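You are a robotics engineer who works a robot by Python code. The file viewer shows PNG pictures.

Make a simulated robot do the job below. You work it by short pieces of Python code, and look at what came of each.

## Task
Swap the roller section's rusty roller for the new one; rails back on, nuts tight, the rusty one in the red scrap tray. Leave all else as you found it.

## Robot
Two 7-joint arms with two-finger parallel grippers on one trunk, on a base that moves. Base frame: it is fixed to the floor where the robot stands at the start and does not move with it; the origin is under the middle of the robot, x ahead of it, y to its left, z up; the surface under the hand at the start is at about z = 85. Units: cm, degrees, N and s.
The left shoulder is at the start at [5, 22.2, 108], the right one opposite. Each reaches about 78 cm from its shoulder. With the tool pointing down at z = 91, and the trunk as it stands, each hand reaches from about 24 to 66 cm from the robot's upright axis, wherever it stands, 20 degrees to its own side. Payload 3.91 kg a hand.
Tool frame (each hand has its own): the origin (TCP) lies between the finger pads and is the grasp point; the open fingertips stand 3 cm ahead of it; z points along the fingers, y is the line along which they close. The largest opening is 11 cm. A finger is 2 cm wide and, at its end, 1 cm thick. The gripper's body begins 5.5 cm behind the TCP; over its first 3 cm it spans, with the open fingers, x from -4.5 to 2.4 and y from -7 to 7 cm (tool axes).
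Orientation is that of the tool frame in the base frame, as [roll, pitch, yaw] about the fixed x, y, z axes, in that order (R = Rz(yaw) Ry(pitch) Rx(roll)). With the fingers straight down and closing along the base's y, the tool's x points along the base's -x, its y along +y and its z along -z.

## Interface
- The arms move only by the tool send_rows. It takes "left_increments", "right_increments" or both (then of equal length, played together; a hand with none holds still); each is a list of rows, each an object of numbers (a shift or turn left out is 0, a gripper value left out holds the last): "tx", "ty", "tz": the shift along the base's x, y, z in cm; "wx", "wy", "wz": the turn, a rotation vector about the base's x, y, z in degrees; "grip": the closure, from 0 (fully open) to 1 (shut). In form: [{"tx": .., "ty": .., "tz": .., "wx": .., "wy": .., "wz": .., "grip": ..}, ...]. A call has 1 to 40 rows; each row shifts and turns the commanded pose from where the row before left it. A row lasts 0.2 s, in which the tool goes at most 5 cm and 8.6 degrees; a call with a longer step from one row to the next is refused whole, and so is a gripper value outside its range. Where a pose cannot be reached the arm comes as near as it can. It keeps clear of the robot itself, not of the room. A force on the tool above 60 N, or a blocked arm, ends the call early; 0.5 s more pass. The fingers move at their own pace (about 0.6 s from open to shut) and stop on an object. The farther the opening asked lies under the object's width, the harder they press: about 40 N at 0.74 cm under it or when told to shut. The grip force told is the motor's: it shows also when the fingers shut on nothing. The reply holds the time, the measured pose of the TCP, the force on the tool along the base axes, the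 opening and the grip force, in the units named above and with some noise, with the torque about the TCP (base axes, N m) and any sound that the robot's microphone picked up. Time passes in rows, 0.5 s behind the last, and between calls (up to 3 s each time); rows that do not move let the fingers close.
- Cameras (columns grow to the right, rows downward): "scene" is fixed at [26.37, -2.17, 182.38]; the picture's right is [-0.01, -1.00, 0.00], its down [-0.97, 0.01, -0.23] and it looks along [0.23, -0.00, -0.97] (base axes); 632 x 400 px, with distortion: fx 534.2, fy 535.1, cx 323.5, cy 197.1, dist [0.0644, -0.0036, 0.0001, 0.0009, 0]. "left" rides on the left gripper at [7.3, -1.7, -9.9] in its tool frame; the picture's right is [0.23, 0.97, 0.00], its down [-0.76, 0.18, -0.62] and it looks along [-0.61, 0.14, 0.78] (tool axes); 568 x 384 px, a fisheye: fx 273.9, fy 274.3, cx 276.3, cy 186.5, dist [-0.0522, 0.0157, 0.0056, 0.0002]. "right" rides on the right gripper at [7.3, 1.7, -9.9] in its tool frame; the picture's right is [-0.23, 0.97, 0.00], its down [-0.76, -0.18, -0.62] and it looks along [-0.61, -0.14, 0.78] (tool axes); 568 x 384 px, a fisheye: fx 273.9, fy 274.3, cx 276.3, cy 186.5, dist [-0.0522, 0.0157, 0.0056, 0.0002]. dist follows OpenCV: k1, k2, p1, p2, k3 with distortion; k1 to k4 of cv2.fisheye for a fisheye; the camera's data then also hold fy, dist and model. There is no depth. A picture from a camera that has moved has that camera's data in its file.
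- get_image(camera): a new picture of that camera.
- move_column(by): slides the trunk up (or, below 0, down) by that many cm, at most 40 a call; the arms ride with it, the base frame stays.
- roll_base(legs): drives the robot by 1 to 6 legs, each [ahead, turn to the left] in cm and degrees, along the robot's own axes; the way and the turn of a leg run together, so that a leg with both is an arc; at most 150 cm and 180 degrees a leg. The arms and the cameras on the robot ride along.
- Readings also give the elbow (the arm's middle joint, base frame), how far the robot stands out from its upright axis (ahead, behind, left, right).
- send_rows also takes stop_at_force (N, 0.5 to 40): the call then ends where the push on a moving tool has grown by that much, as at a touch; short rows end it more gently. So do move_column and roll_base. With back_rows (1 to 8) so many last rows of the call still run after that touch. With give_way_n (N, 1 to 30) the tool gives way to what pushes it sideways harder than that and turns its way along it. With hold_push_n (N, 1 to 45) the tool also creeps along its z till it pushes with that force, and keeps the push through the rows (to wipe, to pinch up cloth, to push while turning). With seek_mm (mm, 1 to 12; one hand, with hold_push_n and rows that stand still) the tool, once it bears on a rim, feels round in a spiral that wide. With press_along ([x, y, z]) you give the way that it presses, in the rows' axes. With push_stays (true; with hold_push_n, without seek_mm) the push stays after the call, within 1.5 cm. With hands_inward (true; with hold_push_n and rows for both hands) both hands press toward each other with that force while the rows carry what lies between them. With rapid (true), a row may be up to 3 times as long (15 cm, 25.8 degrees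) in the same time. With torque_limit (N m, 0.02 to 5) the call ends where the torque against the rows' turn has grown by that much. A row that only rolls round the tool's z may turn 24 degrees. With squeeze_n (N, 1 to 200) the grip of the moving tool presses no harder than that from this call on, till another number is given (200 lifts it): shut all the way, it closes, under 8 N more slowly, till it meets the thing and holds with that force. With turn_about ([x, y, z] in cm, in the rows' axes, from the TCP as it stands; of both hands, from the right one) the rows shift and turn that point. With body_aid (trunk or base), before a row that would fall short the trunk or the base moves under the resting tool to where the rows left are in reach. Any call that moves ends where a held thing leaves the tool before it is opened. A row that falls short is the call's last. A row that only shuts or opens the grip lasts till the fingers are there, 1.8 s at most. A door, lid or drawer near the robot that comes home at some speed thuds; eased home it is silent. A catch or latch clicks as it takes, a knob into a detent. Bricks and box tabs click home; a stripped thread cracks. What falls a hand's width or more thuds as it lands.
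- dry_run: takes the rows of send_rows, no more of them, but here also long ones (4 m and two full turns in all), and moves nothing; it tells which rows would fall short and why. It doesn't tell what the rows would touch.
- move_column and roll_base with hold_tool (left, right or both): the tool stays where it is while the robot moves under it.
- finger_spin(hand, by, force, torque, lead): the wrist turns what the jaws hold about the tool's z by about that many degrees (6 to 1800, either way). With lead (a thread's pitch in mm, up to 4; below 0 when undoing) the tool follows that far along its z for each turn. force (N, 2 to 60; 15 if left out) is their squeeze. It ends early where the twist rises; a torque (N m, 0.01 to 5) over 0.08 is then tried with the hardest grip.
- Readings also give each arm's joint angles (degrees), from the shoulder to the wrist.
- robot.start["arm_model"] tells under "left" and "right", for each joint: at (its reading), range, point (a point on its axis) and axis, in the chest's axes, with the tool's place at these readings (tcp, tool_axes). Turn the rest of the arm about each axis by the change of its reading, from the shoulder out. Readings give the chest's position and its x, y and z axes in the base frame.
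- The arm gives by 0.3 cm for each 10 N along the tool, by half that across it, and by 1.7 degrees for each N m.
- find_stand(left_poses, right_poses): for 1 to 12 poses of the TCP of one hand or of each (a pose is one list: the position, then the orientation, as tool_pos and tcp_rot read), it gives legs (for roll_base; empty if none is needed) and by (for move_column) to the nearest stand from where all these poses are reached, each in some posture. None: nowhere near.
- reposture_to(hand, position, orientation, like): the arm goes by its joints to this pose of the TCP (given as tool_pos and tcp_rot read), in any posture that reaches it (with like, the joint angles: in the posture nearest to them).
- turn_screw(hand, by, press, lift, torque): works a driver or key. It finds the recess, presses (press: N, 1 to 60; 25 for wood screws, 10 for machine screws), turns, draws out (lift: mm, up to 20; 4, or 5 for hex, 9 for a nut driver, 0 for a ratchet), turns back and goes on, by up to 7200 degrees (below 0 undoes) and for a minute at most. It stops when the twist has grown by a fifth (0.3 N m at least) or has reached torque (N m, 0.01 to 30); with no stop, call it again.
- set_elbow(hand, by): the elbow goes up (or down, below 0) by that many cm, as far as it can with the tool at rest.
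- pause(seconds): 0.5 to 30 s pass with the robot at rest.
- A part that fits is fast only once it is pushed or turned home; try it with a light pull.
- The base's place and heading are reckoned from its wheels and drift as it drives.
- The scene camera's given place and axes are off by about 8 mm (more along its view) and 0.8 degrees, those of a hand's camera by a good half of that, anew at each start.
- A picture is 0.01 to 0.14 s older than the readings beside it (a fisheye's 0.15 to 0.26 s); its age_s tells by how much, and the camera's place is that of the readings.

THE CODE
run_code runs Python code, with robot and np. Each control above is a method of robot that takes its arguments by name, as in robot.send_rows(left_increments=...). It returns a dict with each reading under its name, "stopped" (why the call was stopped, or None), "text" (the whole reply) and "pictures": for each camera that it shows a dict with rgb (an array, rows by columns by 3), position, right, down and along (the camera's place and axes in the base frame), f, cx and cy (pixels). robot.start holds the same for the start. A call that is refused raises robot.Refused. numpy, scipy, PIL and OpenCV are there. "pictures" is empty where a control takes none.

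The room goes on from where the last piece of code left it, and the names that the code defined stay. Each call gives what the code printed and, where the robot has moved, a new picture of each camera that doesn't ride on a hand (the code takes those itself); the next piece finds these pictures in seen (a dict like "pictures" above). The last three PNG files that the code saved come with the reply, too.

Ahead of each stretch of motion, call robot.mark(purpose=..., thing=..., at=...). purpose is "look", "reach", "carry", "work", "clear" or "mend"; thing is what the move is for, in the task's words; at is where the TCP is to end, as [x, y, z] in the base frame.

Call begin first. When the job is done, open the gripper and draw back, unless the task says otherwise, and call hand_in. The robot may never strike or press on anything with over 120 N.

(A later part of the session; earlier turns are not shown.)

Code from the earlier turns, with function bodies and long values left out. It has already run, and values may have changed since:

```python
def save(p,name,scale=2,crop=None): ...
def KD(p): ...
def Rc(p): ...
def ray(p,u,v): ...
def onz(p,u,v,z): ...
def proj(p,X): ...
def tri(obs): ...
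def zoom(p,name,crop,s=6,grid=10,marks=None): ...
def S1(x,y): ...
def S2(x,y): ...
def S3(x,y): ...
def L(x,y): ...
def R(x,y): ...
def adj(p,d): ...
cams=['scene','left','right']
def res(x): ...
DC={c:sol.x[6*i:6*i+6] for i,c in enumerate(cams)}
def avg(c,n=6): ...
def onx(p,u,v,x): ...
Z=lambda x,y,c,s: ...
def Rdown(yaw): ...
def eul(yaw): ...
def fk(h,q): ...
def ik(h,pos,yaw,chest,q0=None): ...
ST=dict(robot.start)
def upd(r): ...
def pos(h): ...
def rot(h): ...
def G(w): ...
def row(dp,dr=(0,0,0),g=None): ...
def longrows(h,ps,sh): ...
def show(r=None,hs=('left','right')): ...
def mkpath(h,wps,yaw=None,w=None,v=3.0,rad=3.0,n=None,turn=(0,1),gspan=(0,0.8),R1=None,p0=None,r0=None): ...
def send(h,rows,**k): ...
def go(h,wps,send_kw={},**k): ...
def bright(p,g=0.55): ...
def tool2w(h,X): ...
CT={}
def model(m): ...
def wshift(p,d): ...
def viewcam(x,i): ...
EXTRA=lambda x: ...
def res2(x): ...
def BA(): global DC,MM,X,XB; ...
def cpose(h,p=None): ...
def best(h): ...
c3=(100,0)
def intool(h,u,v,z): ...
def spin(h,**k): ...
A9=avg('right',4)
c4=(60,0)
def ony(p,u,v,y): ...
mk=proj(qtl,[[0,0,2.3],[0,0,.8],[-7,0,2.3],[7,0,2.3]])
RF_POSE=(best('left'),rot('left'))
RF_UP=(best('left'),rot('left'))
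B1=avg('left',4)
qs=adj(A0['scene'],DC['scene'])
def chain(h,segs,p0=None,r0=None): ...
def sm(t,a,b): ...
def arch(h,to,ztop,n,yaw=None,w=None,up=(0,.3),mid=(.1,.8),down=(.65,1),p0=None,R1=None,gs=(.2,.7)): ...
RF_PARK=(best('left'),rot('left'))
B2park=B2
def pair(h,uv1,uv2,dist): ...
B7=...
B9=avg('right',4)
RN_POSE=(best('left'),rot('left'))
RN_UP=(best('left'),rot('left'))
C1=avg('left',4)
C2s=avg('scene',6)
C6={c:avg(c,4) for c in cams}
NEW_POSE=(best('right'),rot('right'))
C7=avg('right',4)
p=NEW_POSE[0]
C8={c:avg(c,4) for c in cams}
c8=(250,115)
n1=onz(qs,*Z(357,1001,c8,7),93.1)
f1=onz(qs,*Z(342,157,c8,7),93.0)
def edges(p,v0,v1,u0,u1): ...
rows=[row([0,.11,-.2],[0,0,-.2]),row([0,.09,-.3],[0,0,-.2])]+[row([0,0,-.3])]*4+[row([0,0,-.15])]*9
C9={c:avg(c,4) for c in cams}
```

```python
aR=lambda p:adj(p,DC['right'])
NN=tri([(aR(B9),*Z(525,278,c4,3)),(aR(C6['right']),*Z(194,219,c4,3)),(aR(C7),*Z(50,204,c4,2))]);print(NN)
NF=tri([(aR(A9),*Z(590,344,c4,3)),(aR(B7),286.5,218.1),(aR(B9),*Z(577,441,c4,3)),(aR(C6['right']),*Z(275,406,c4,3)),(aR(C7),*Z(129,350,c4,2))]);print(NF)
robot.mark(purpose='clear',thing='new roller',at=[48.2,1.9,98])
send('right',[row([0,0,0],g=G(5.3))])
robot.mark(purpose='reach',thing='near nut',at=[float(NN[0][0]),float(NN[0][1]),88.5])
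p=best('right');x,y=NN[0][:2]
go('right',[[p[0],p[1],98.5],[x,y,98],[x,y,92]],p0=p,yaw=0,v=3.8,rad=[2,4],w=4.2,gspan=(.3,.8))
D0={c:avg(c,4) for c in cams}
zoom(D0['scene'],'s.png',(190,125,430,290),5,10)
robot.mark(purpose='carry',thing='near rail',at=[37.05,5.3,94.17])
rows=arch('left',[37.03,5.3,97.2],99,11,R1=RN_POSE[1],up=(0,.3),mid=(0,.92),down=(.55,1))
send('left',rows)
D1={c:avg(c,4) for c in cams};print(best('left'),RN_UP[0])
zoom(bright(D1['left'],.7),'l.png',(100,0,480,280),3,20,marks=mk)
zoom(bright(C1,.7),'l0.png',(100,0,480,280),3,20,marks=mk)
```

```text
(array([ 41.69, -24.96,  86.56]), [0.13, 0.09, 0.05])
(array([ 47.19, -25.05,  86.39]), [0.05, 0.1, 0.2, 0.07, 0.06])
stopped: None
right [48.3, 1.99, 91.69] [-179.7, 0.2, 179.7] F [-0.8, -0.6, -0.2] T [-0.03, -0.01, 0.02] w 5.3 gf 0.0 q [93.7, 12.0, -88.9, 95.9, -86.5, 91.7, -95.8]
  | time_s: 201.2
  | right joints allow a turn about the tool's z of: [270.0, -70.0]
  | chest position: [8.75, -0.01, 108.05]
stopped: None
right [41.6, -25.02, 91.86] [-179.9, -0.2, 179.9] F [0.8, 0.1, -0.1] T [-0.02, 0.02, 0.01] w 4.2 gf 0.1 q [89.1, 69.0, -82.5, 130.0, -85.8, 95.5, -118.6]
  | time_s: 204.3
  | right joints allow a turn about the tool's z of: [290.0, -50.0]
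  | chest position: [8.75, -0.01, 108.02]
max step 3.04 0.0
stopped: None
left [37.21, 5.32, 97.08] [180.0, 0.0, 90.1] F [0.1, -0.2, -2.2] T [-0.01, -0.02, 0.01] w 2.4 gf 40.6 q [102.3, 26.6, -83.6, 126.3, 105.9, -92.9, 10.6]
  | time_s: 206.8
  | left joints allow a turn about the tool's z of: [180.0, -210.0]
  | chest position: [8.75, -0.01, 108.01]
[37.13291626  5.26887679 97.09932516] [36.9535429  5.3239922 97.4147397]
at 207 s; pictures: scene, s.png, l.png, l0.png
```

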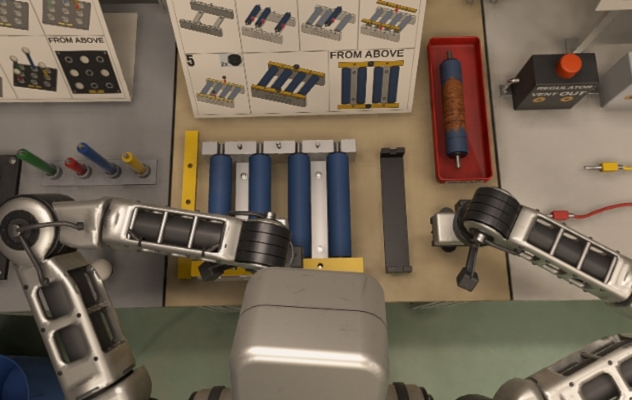

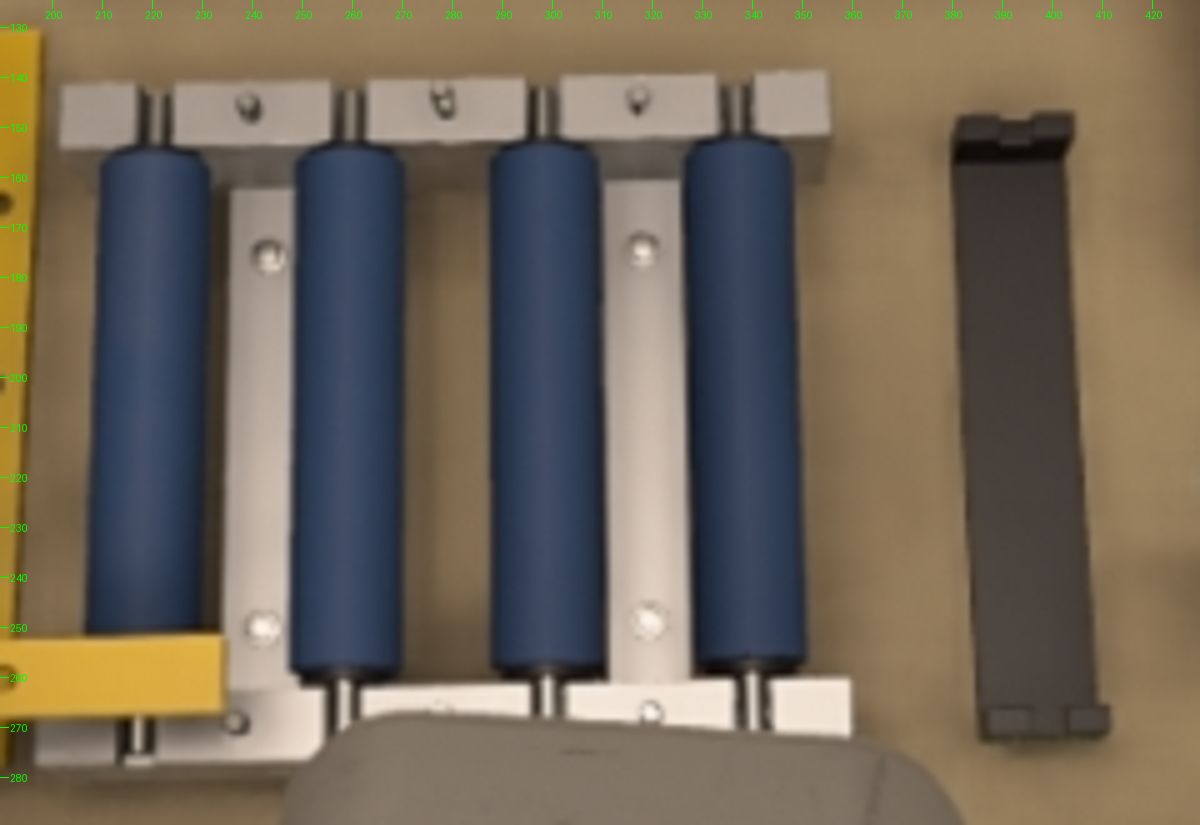

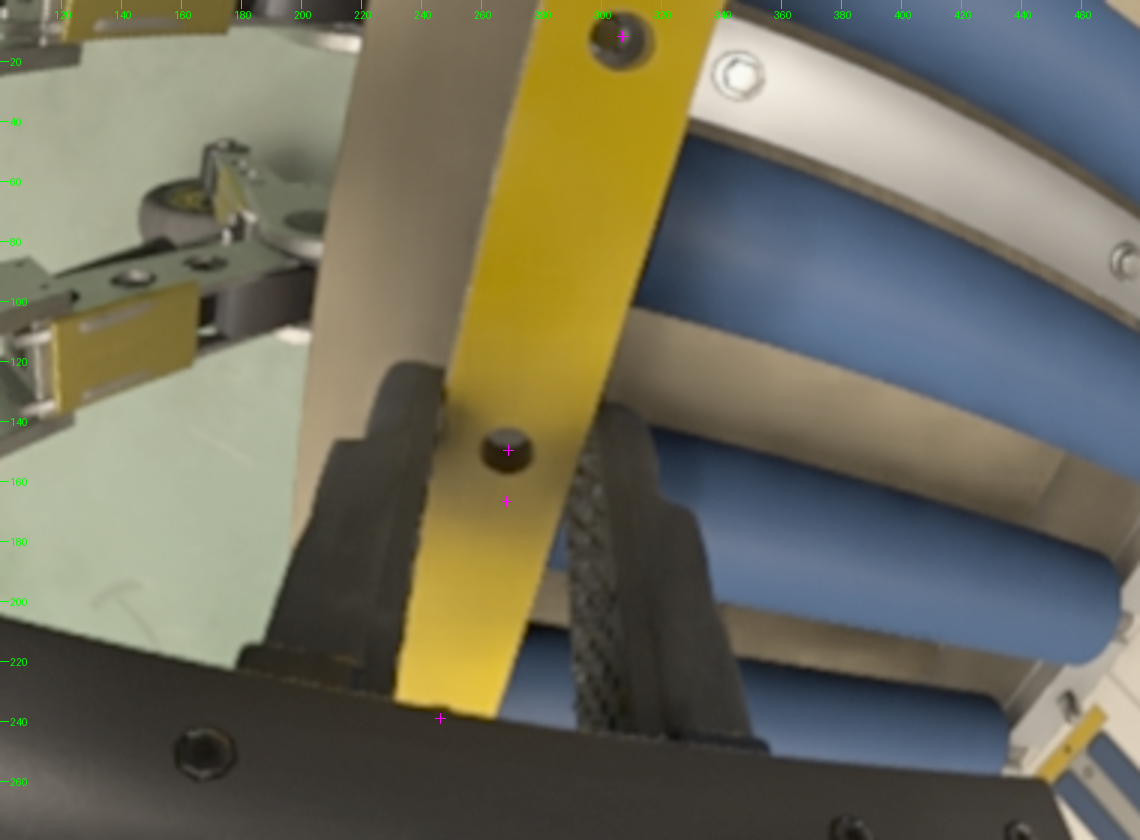

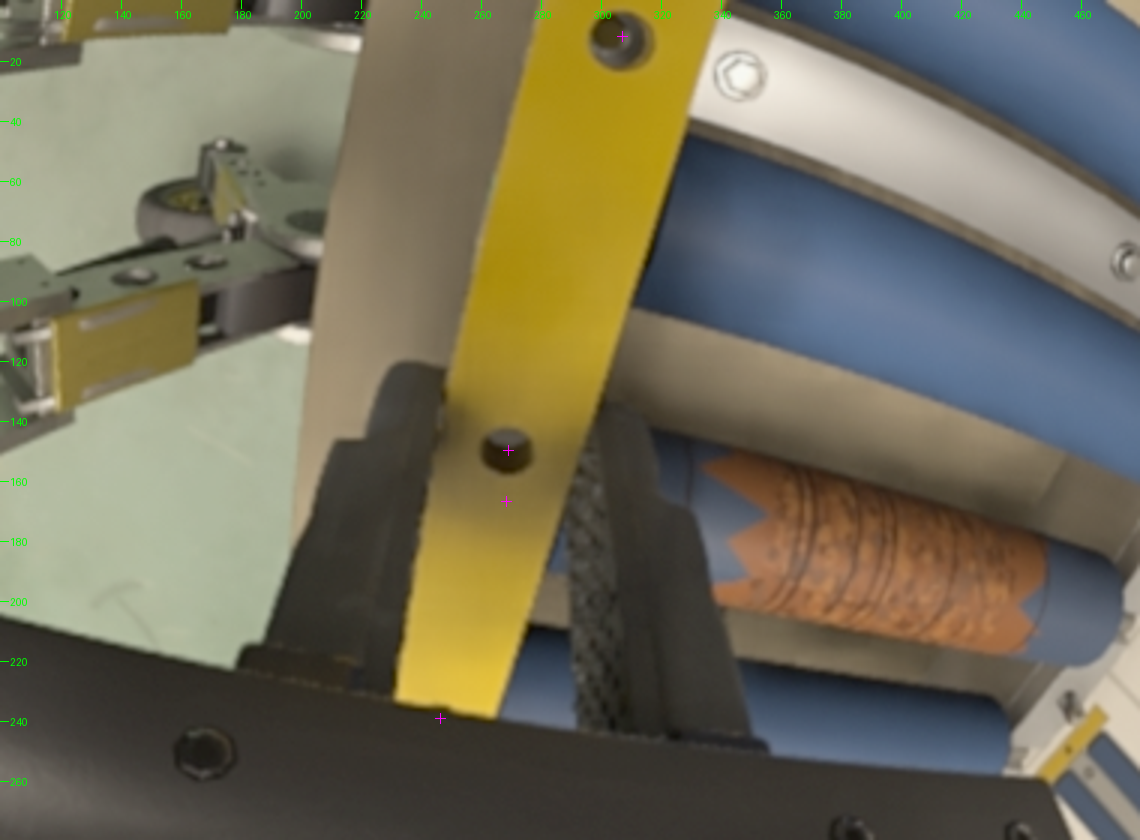

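```python
r=send('left',[row([0,0,-.2])]*13+[row([0,0,-.15])]*7,stop_at_force=6)
D2={c:avg(c,4) for c in cams};print(best('left'),RN_POSE[0])
zoom(bright(D2['left'],.7),'l.png',(100,0,480,280),3,20,marks=mk)
zoom(bright(D2['right'],.7),'r.png',(168,0,568,300),3,20)
```

```text
stopped: stopped in row 19 (left hand): the force on the tool changed by as much as was asked; the commanded pose now lies on the row's line, as far along as the tool got
left [36.96, 5.37, 94.16] [179.9, 0.0, 90.1] F [-0.1, -0.1, 0.9] T [0.0, 0.0, -0.01] w 2.4 gf 39.7 q [100.0, 26.9, -87.7, 128.0, 101.1, -89.8, 11.2]
  | time_s: 211.2
  | left joints allow a turn about the tool's z of: [180.0, -210.0]
  | chest position: [8.68, 0.01, 107.94]
  | stopped in row 19 (left hand): the force on the tool changed by as much as was asked; the commanded pose now lies on the row's line, as far along as the tool got
[37.01218807  5.3788781  94.18131953] [37.04020886  5.27324577 94.1751387 ]
at 211 s; pictures: scene, l.png, r.png
```

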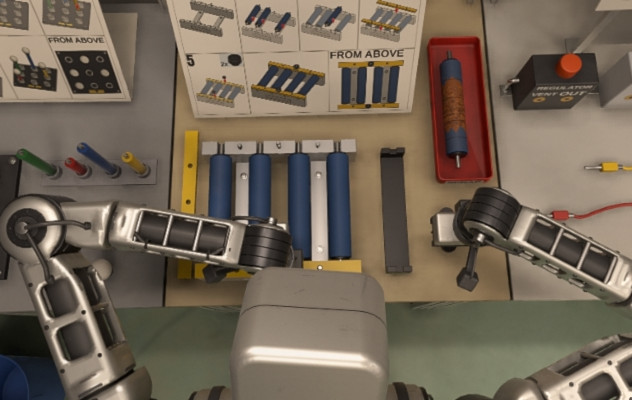

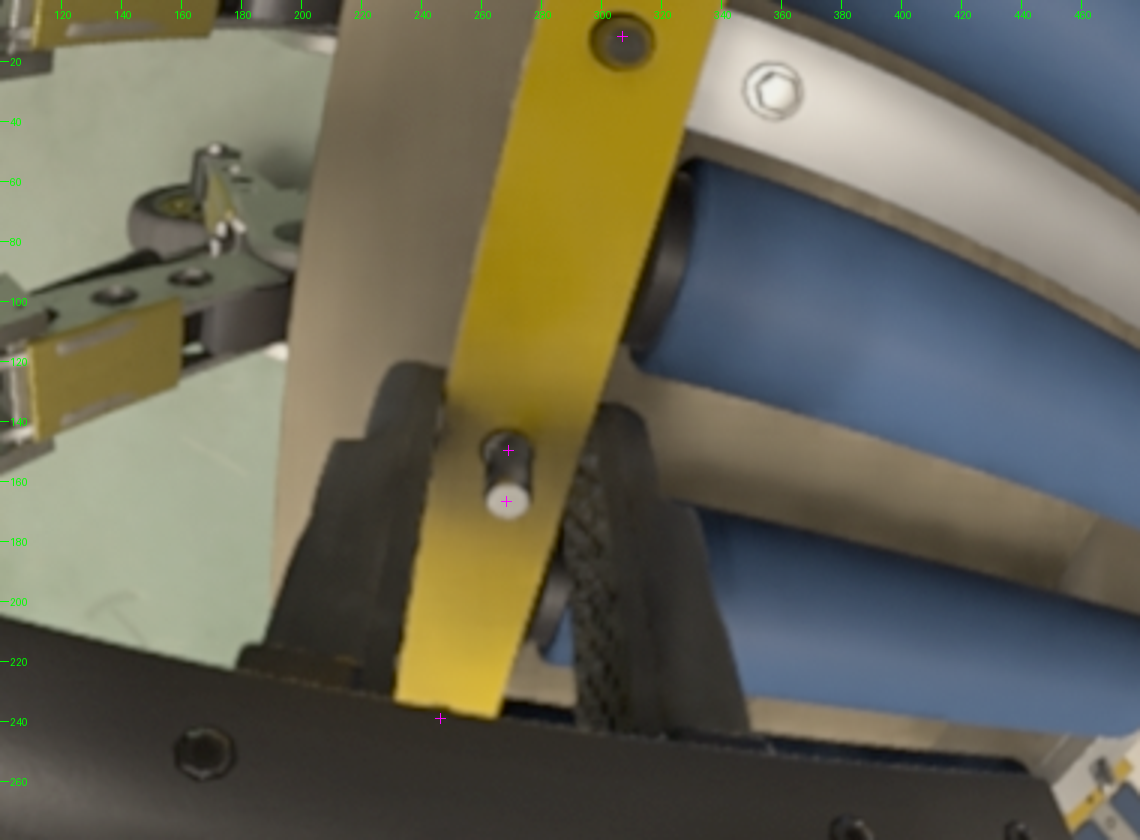

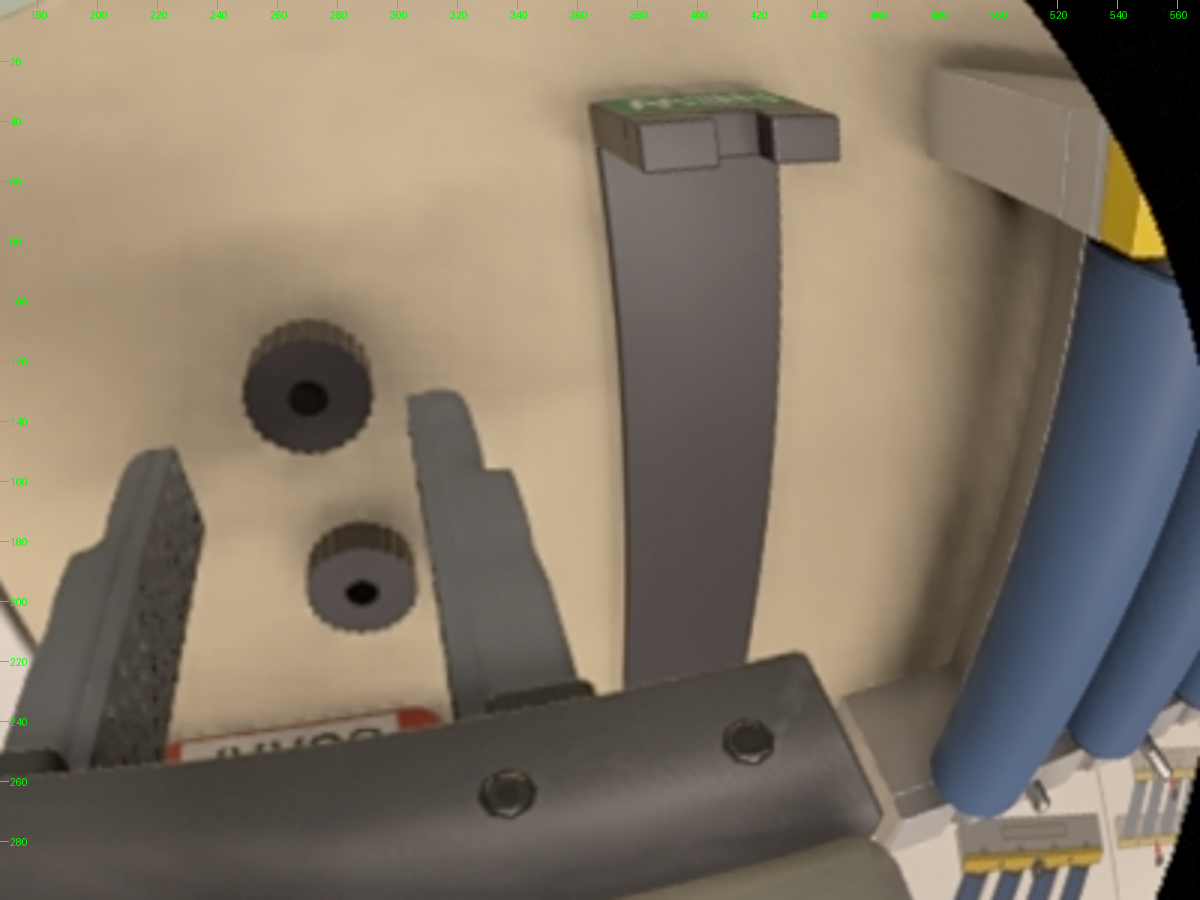

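```python
robot.mark(purpose='clear',thing='near rail',at=[37.0,5.3,98])
send('left',[row([0,0,0],g=G(3.7))])
tg=RF_PARK[0]+[0,0,.08]
robot.mark(purpose='reach',thing='far rail',at=[float(a) for a in tg.round(2)])
rows=arch('left',tg,98.8,26,R1=RF_PARK[1],up=(0,.17),mid=(.1,.75),down=(.65,1))
print(arch.P.round(1)[[2,3,4,5,6,17,18,19,20,21]])
t=robot.dry_run(left_increments=rows)['text'];print(t);assert 'every row' in t
send('left',rows)
D3=avg('left',4);print(best('left'),RF_PARK[0])
zoom(bright(D3,.7),'l.png',(100,0,480,280),3,20,marks=mk)
zoom(bright(B2park,.7),'l0.png',(100,0,480,280),3,20,marks=mk)
```

```text
stopped: None
left [36.96, 5.38, 94.15] [179.9, 0.0, 90.1] F [-1.7, 0.4, -0.3] T [0.02, 0.01, -0.01] w 3.7 gf 0.0 q [100.0, 26.9, -87.8, 127.9, 101.1, -89.8, 11.2]
  | time_s: 211.8
  | left joints allow a turn about the tool's z of: [180.0, -210.0]
  | chest position: [8.67, 0.01, 107.95]
max step 1.93 7.9
[[37.   5.4 96.2]
 [37.   5.4 97.7]
 [37.3  5.7 98.7]
 [37.7  6.3 98.8]
 [38.4  7.2 98.8]
 [49.7 21.5 98.8]
 [50.1 22.2 98.4]
 [50.4 22.5 97.4]
 [50.4 22.5 96. ]
 [50.4 22.5 94.3]]
every row is in reach
stopped: None
left [50.36, 22.43, 88.28] [179.9, 0.2, 179.7] F [-0.7, 0.3, -0.1] T [0.03, 0.0, -0.02] w 3.7 gf 0.0 q [96.1, 53.6, -98.9, 110.3, 91.9, -85.0, 55.9]
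  | time_s: 217.4
  | left joints allow a turn about the tool's z of: [220.0, -110.0]
  | chest position: [8.69, -0.02, 108.12]
[50.36538143 22.38099798 88.31291458] [50.44656438 22.53169455 88.24750999]
at 217 s; pictures: scene, l.png, l0.png
```

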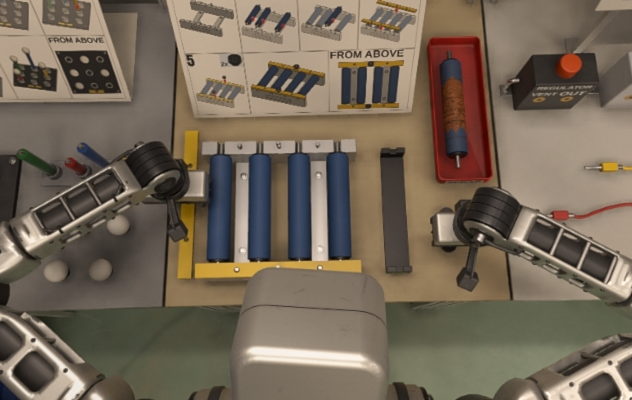

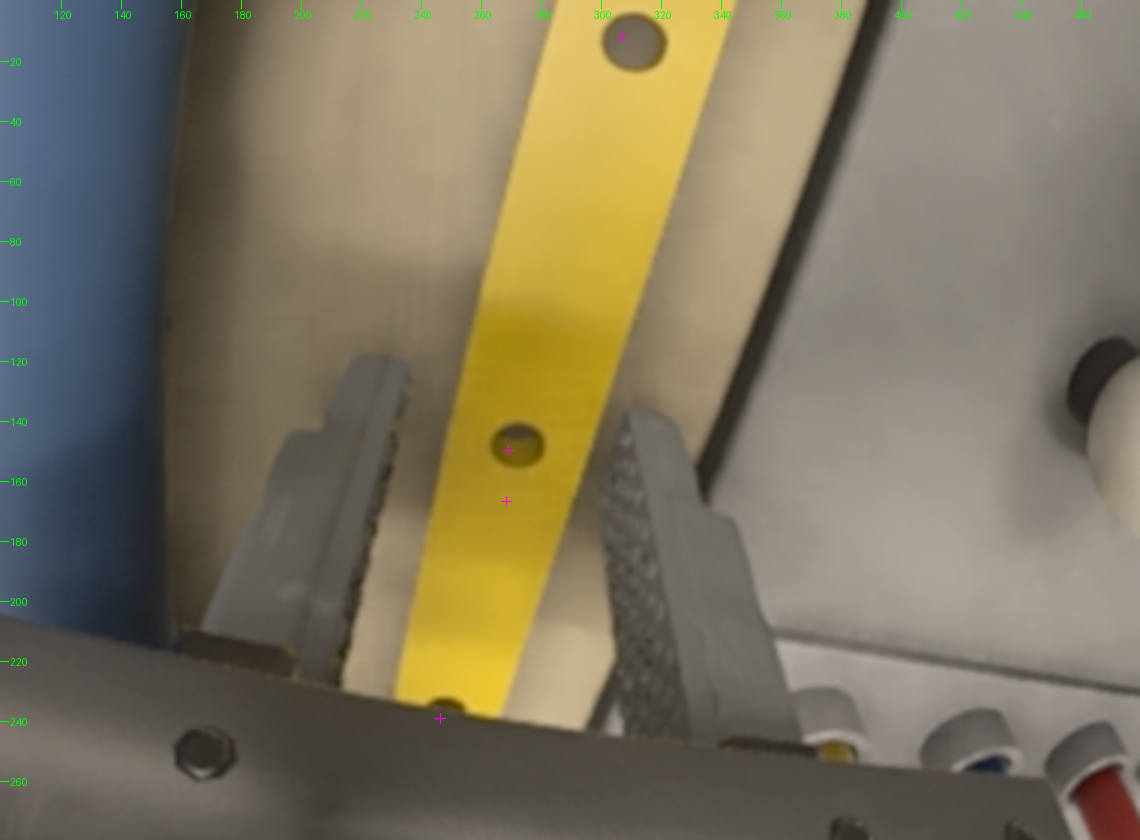

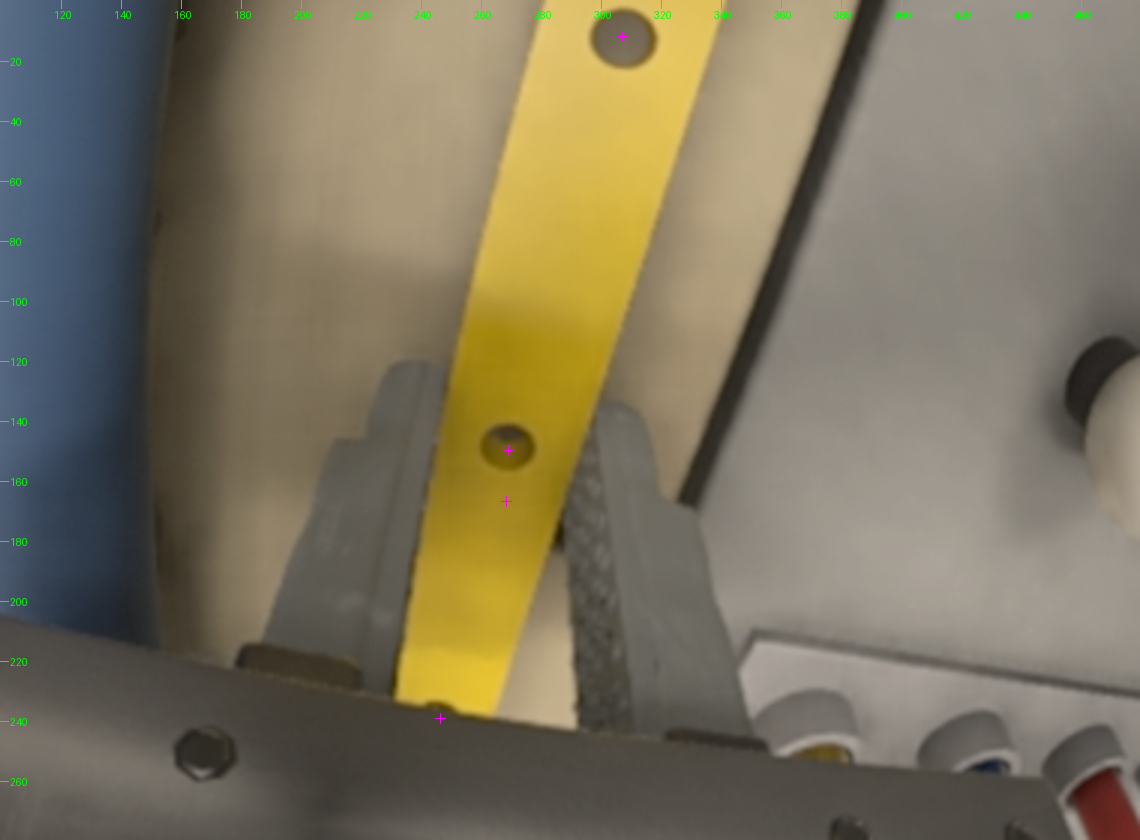

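```python
send('left',[row([0.03,.15,-.1],g=G(3.1)),row([0,0,0],g=1),row([0,0,0])])
assert 2.2<ST['left_grip_width']<2.55
robot.mark(purpose='carry',thing='far rail',at=[59.14,5.33,94.2])
rows=arch('left',[59.14,5.34,97.45],99,24,R1=RF_UP[1],up=(0,.36),mid=(.26,.96),down=(.8,1))
print(arch.P.round(1)[[6,7,8,9,10,20,21,22,23]])
t=robot.dry_run(left_increments=rows)['text'];print(t);assert 'every row' in t
send('left',rows)
D4={c:avg(c,4) for c in cams};print(best('left'),RF_UP[0])
zoom(bright(D4['left'],.7),'l.png',(100,0,480,280),3,20,marks=mk)
zoom(bright(B1,.7),'l0.png',(100,0,480,280),3,20,marks=mk)
```

```text
stopped: None
left [50.56, 22.73, 88.21] [180.0, 0.2, 179.7] F [0.8, -0.4, -0.5] T [-0.02, -0.04, -0.02] w 2.38 gf 39.6 q [95.9, 54.0, -98.9, 110.2, 91.7, -84.9, 55.5]
  | time_s: 218.5
  | left joints allow a turn about the tool's z of: [220.0, -110.0]
  | chest position: [8.7, -0.02, 108.11]
max step 1.86 8.0
[[50.5 22.6 96.6]
 [50.5 22.5 98. ]
 [50.7 22.1 98.8]
 [51.1 21.4 99. ]
 [51.6 20.4 99. ]
 [58.4  6.8 98.9]
 [58.8  6.  98.5]
 [59.   5.5 98. ]
 [59.1  5.3 97.6]]
every row is in reach
stopped: None
left [59.19, 5.3, 97.46] [180.0, -0.3, 90.3] F [-0.4, -0.4, -1.7] T [-0.02, 0.0, -0.02] w 2.38 gf 40.4 q [100.2, 15.8, -89.4, 73.5, 98.1, -96.3, -31.6]
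  | time_s: 223.8
  | left joints allow a turn about the tool's z of: [140.0, -220.0]
  | chest position: [8.7, -0.02, 108.09]
[59.12666982  5.3283675  97.50352802] [59.1360428   5.37204716 97.44635458]
at 224 s; pictures: scene, l.png, l0.png
```

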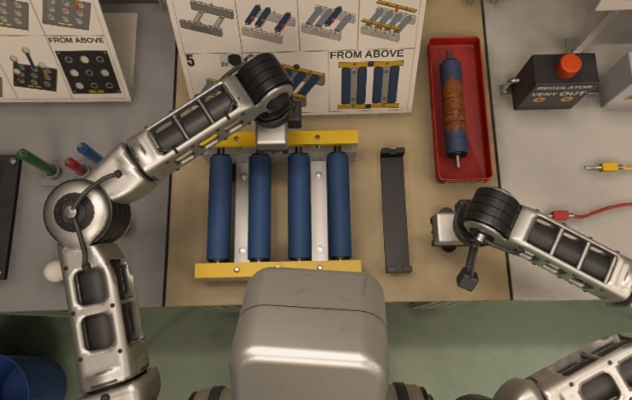

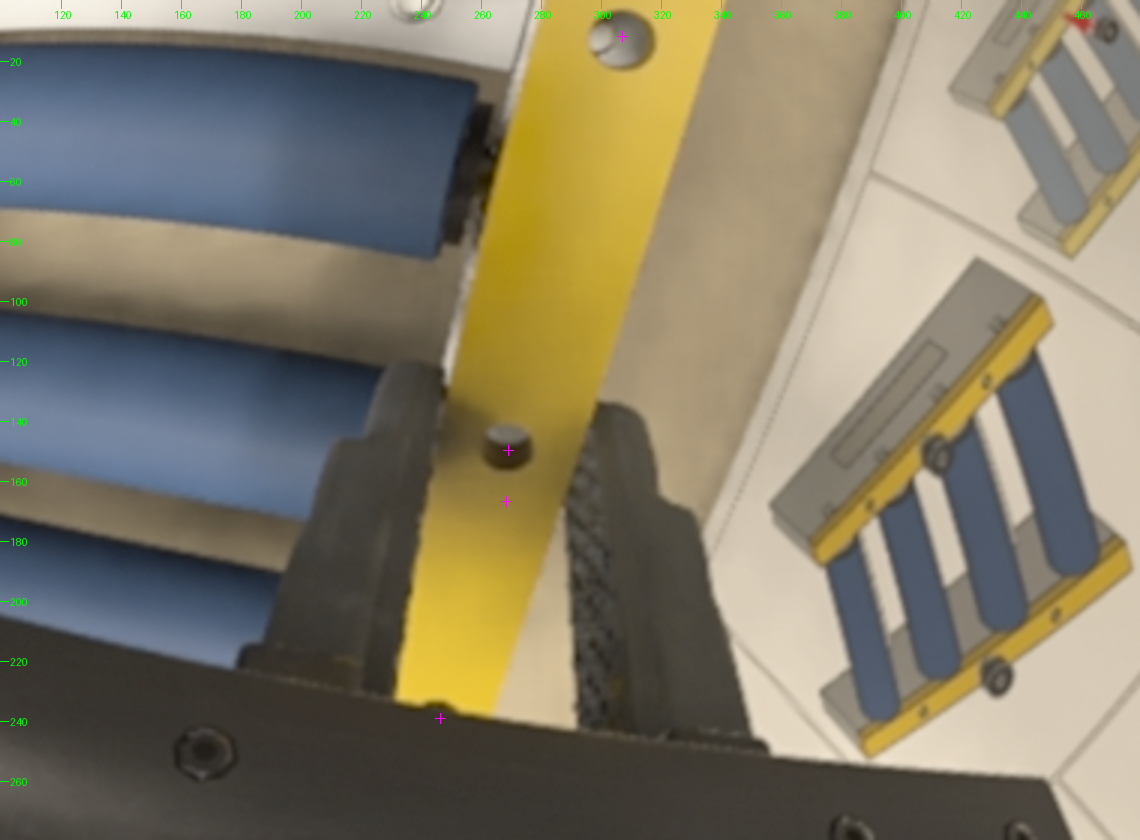

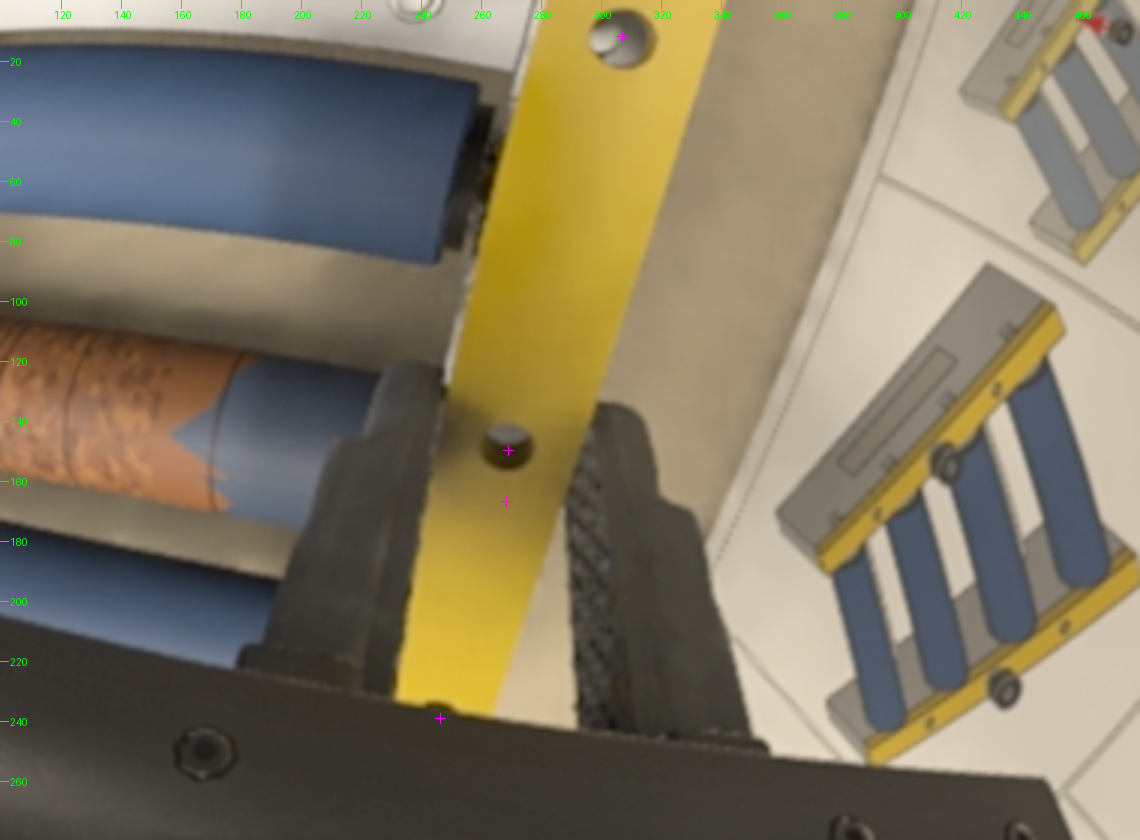

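```python
r=send('left',[row([-.04,0,-.25]),row([-.03,0,-.25])]+[row([0,0,-.2])]*12+[row([0,0,-.15])]*8,stop_at_force=6)
D5={c:avg(c,4) for c in cams};print(best('left'),RF_POSE[0])
zoom(bright(D5['left'],.7),'l.png',(100,0,480,280),3,20,marks=mk)
zoom(bright(D5['right'],.7),'r.png',(420,200,568,300),6,20)
```

```text
stopped: stopped in row 20 (left hand): the force on the tool changed by as much as was asked; the commanded pose now lies on the row's line, as far along as the tool got
left [59.22, 5.41, 94.19] [179.8, 0.2, 90.2] F [0.0, -0.4, 1.2] T [-0.02, 0.03, -0.01] w 2.38 gf 39.4 q [96.6, 16.7, -90.2, 75.5, 95.6, -93.1, -30.9]
  | time_s: 228.3
  | left joints allow a turn about the tool's z of: [140.0, -200.0]
  | chest position: [8.69, -0.02, 108.09]
  | stopped in row 20 (left hand): the force on the tool changed by as much as was asked; the commanded pose now lies on the row's line, as far along as the tool got
[59.17609824  5.40683383 94.1967147 ] [59.16025134  5.29879972 94.23293162]
at 228 s; pictures: scene, l.png, r.png
```

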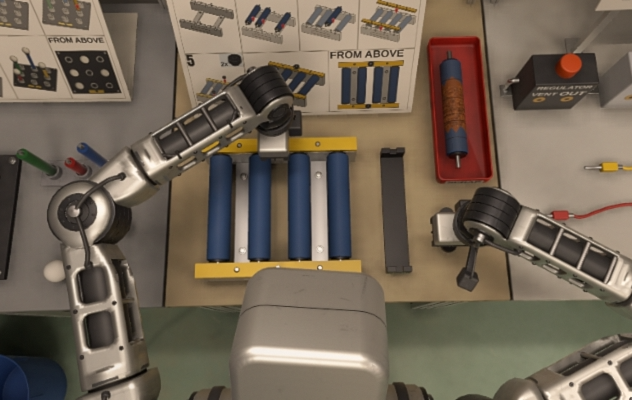

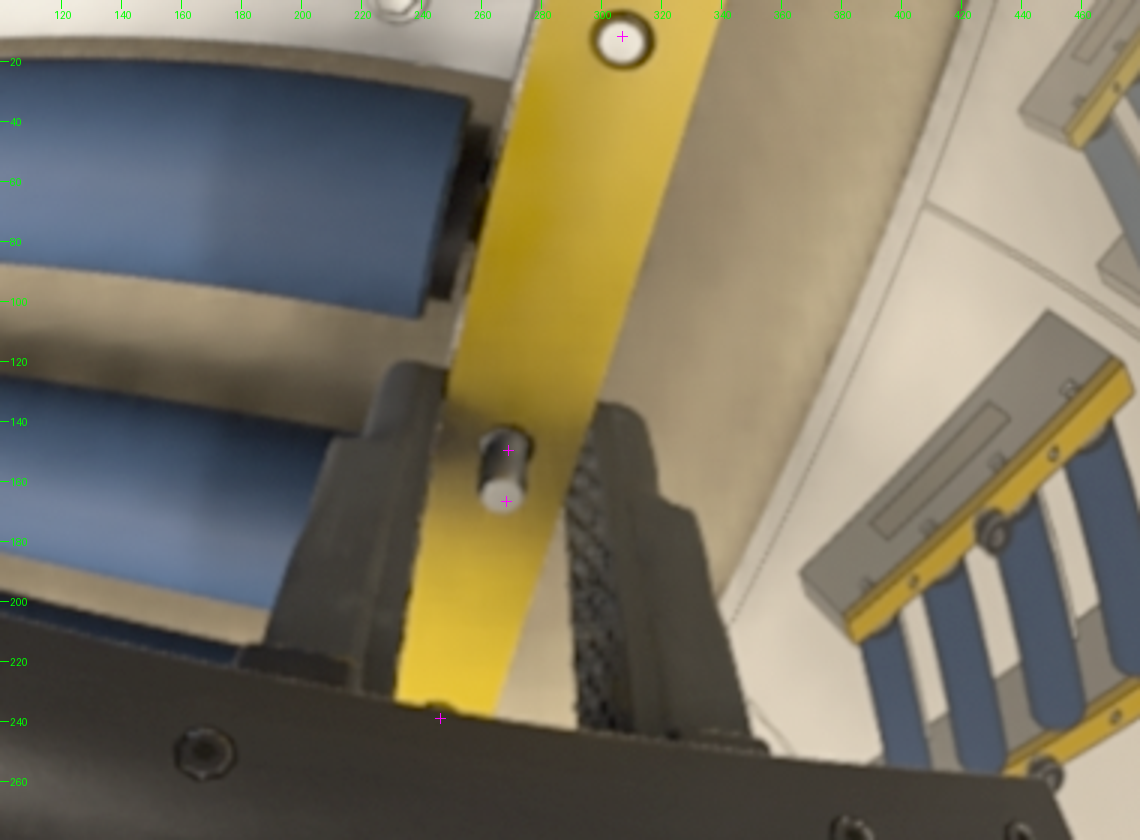

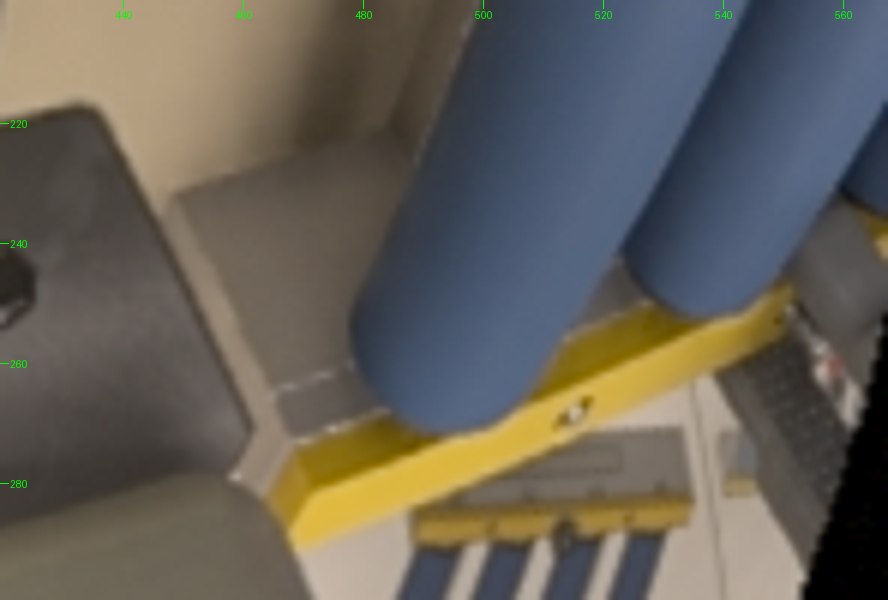

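```python
robot.mark(purpose='clear',thing='far rail',at=[47,29,105])
send('left',[row([0,0,0],g=G(3.7))])
p=best('left')
rows=mkpath('left',[[p[0],p[1],102],[47,29,105]],p0=p,yaw=-90,w=11,gspan=(.2,.9),v=3.8,rad=3.5)
t=robot.dry_run(left_increments=rows)['text'];print(t);assert 'every row' in t
send('left',rows)
E0=avg('right',4)
def darkc(p,uv,r=9):
    u,v=int(round(uv[0])),int(round(uv[1]));im=p['rgb'][v-r:v+r+1,u-r:u+r+1].astype(float).mean(2)
    lo,hi=np.percentile(im,8),np.percentile(im,80);w=np.clip((hi-im)/(hi-lo)*2-.5,0,1);yy,xx=np.mgrid[-r:r+1,-r:r+1]
    return u+(w*xx).sum()/w.sum(),v+(w*yy).sum()/w.sum()
uv=darkc(E0,(270.2,132.2));p=best('right');print(uv,p)
n=intool('right',*uv,p[2]-86.55);d=rot('right').apply(n);print(n,d)
assert np.linalg.norm(d[:2])<.5
robot.mark(purpose='reach',thing='near nut',at=[float(p[0]+d[0]),float(p[1]+d[1]),88.5])
go('right',[[p[0]+d[0],p[1]+d[1],90.2],[p[0]+d[0],p[1]+d[1],88.5]],p0=p,yaw=0,v=1.3,rad=.5)
E1=avg('right',4);qt=adj(CT['right'],DC['right'])
uv=darkc(E1,(267,164),11);print(uv,best('right'),intool('right',*uv,best('right')[2]-86.55))
zoom(bright(E1),'r.png',(180,100,360,240),5,10,marks=proj(qt,[[0,0,1.95]]))
E1l=avg('left',4);zoom(bright(E1l,.7),'l.png',(0,0,568,300),2,20)
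```

```text
stopped: None
left [59.22, 5.43, 94.18] [179.9, -0.3, 90.2] F [-0.1, 0.3, -0.3] T [0.02, 0.01, -0.01] w 3.68 gf 0.0 q [96.7, 16.5, -90.3, 75.3, 95.6, -93.4, -30.9]
  | time_s: 228.9
  | left joints allow a turn about the tool's z of: [140.0, -200.0]
  | chest position: [8.69, -0.01, 108.09]
every row is in reach
stopped: None
left [47.11, 28.96, 104.95] [-179.9, 0.3, 90.1] F [-0.8, -0.7, -0.3] T [-0.01, -0.03, -0.02] w 10.94 gf 0.0 q [111.2, 63.2, -84.6, 108.2, 107.8, -109.6, -41.3]
  | time_s: 231.7
  | left joints allow a turn about the tool's z of: [130.0, -210.0]
  | chest position: [8.69, -0.02, 108.09]
(np.float64(270.14662101816015), np.float64(132.26347127121167)) [ 41.6636004  -25.11985132  91.92371668]
[0.08432515 0.11715361 5.37371668] [-0.10289484  0.10795428 -5.37358588]
stopped: None
right [41.54, -25.03, 88.63] [-179.9, -0.2, 179.9] F [-0.1, 0.2, -0.6] T [-0.01, -0.02, -0.01] w 4.2 gf 0.1 q [84.6, 69.2, -85.0, 130.5, -91.4, 91.4, -118.6]
  | time_s: 232.9
  | right joints allow a turn about the tool's z of: [290.0, -50.0]
  | chest position: [8.69, -0.02, 108.1]
(np.float64(267.37949370015025), np.float64(163.25684891920008)) [ 41.57355123 -25.01060446  88.62632505] [-0.02043924  0.01020553  2.07632505]
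at 233 s; pictures: scene, r.png, l.png
```

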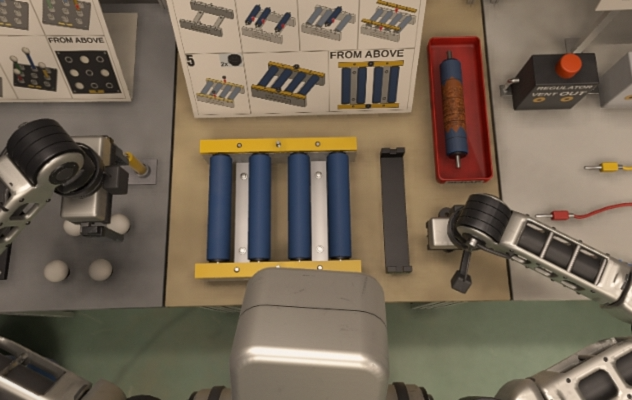

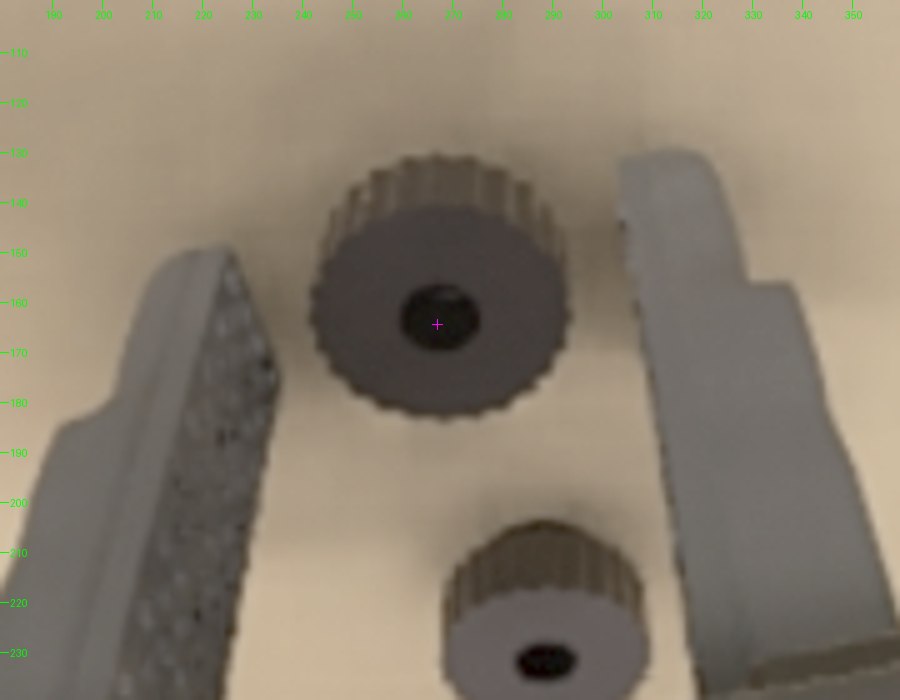

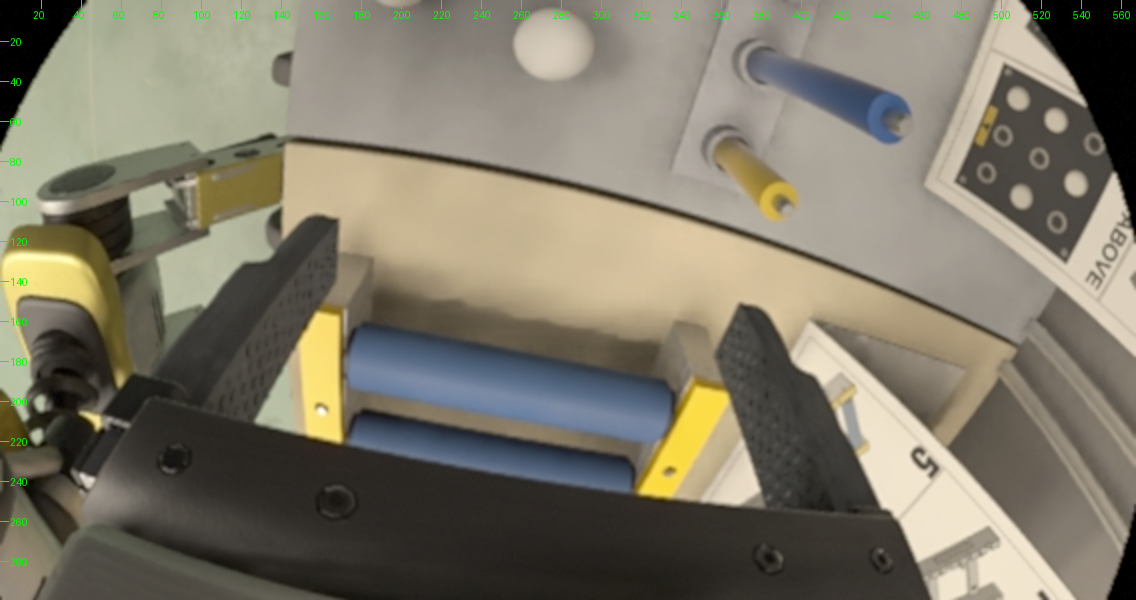

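```python
send('right',[row([0,0,-.08],g=G(3.4)),row([0,0,0],g=1),row([0,0,0])],squeeze_n=25)
assert 2.45<ST['right_grip_width']<2.85
E2=avg('right',4);NUTN_PICK=best('right')
robot.mark(purpose='carry',thing='near nut',at=[37.24,5.32,96.3])
rows=arch('right',[37.24,5.32,97.6],99.5,17,yaw=15,up=(0,.42),mid=(.22,.95),down=(.75,1))
print(arch.P.round(1)[5:].tolist())
send('right',rows)
E3=avg('right',4);print(best('right'))
zoom(bright(E3,.7),'r.png',(100,0,480,280),4,20,marks=[Z(268,523,c3,4),Z(1096,538,c3,4),Z(1425,516,c3,4)]+list(proj(qt,[[0,0,2.0]])))
```

```text
stopped: None
right [41.66, -24.99, 88.4] [-179.9, -0.2, 179.9] F [0.6, -0.2, -0.2] T [0.02, 0.05, -0.01] w 2.61 gf 23.6 q [84.4, 69.2, -85.1, 130.5, -91.6, 91.2, -118.6]
  | time_s: 234.2
  | right joints allow a turn about the tool's z of: [290.0, -50.0]
  | chest position: [8.7, -0.02, 108.09]
max step 3.68 1.8
[[41.5, -24.1, 97.1], [41.2, -22.4, 98.7], [40.9, -19.8, 99.5], [40.4, -16.7, 99.5], [39.9, -13.3, 99.5], [39.4, -9.6, 99.5], [38.9, -6.0, 99.5], [38.4, -2.6, 99.5], [37.9, 0.4, 99.5], [37.6, 2.9, 99.1], [37.3, 4.6, 98.5], [37.2, 5.3, 97.9], [37.2, 5.3, 97.6]]
stopped: None
right [37.23, 5.46, 97.65] [-179.9, 0.1, -165.2] F [-0.8, 0.1, -0.4] T [-0.01, 0.0, 0.0] w 2.61 gf 24.2 q [100.4, 5.0, -82.0, 109.0, -77.4, 95.0, -89.4]
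  | time_s: 238.1
  | right joints allow a turn about the tool's z of: [290.0, -80.0]
  | chest position: [8.7, -0.02, 108.12]
[37.27121348  5.39066919 97.62650017]
at 238 s; pictures: scene, r.png
```

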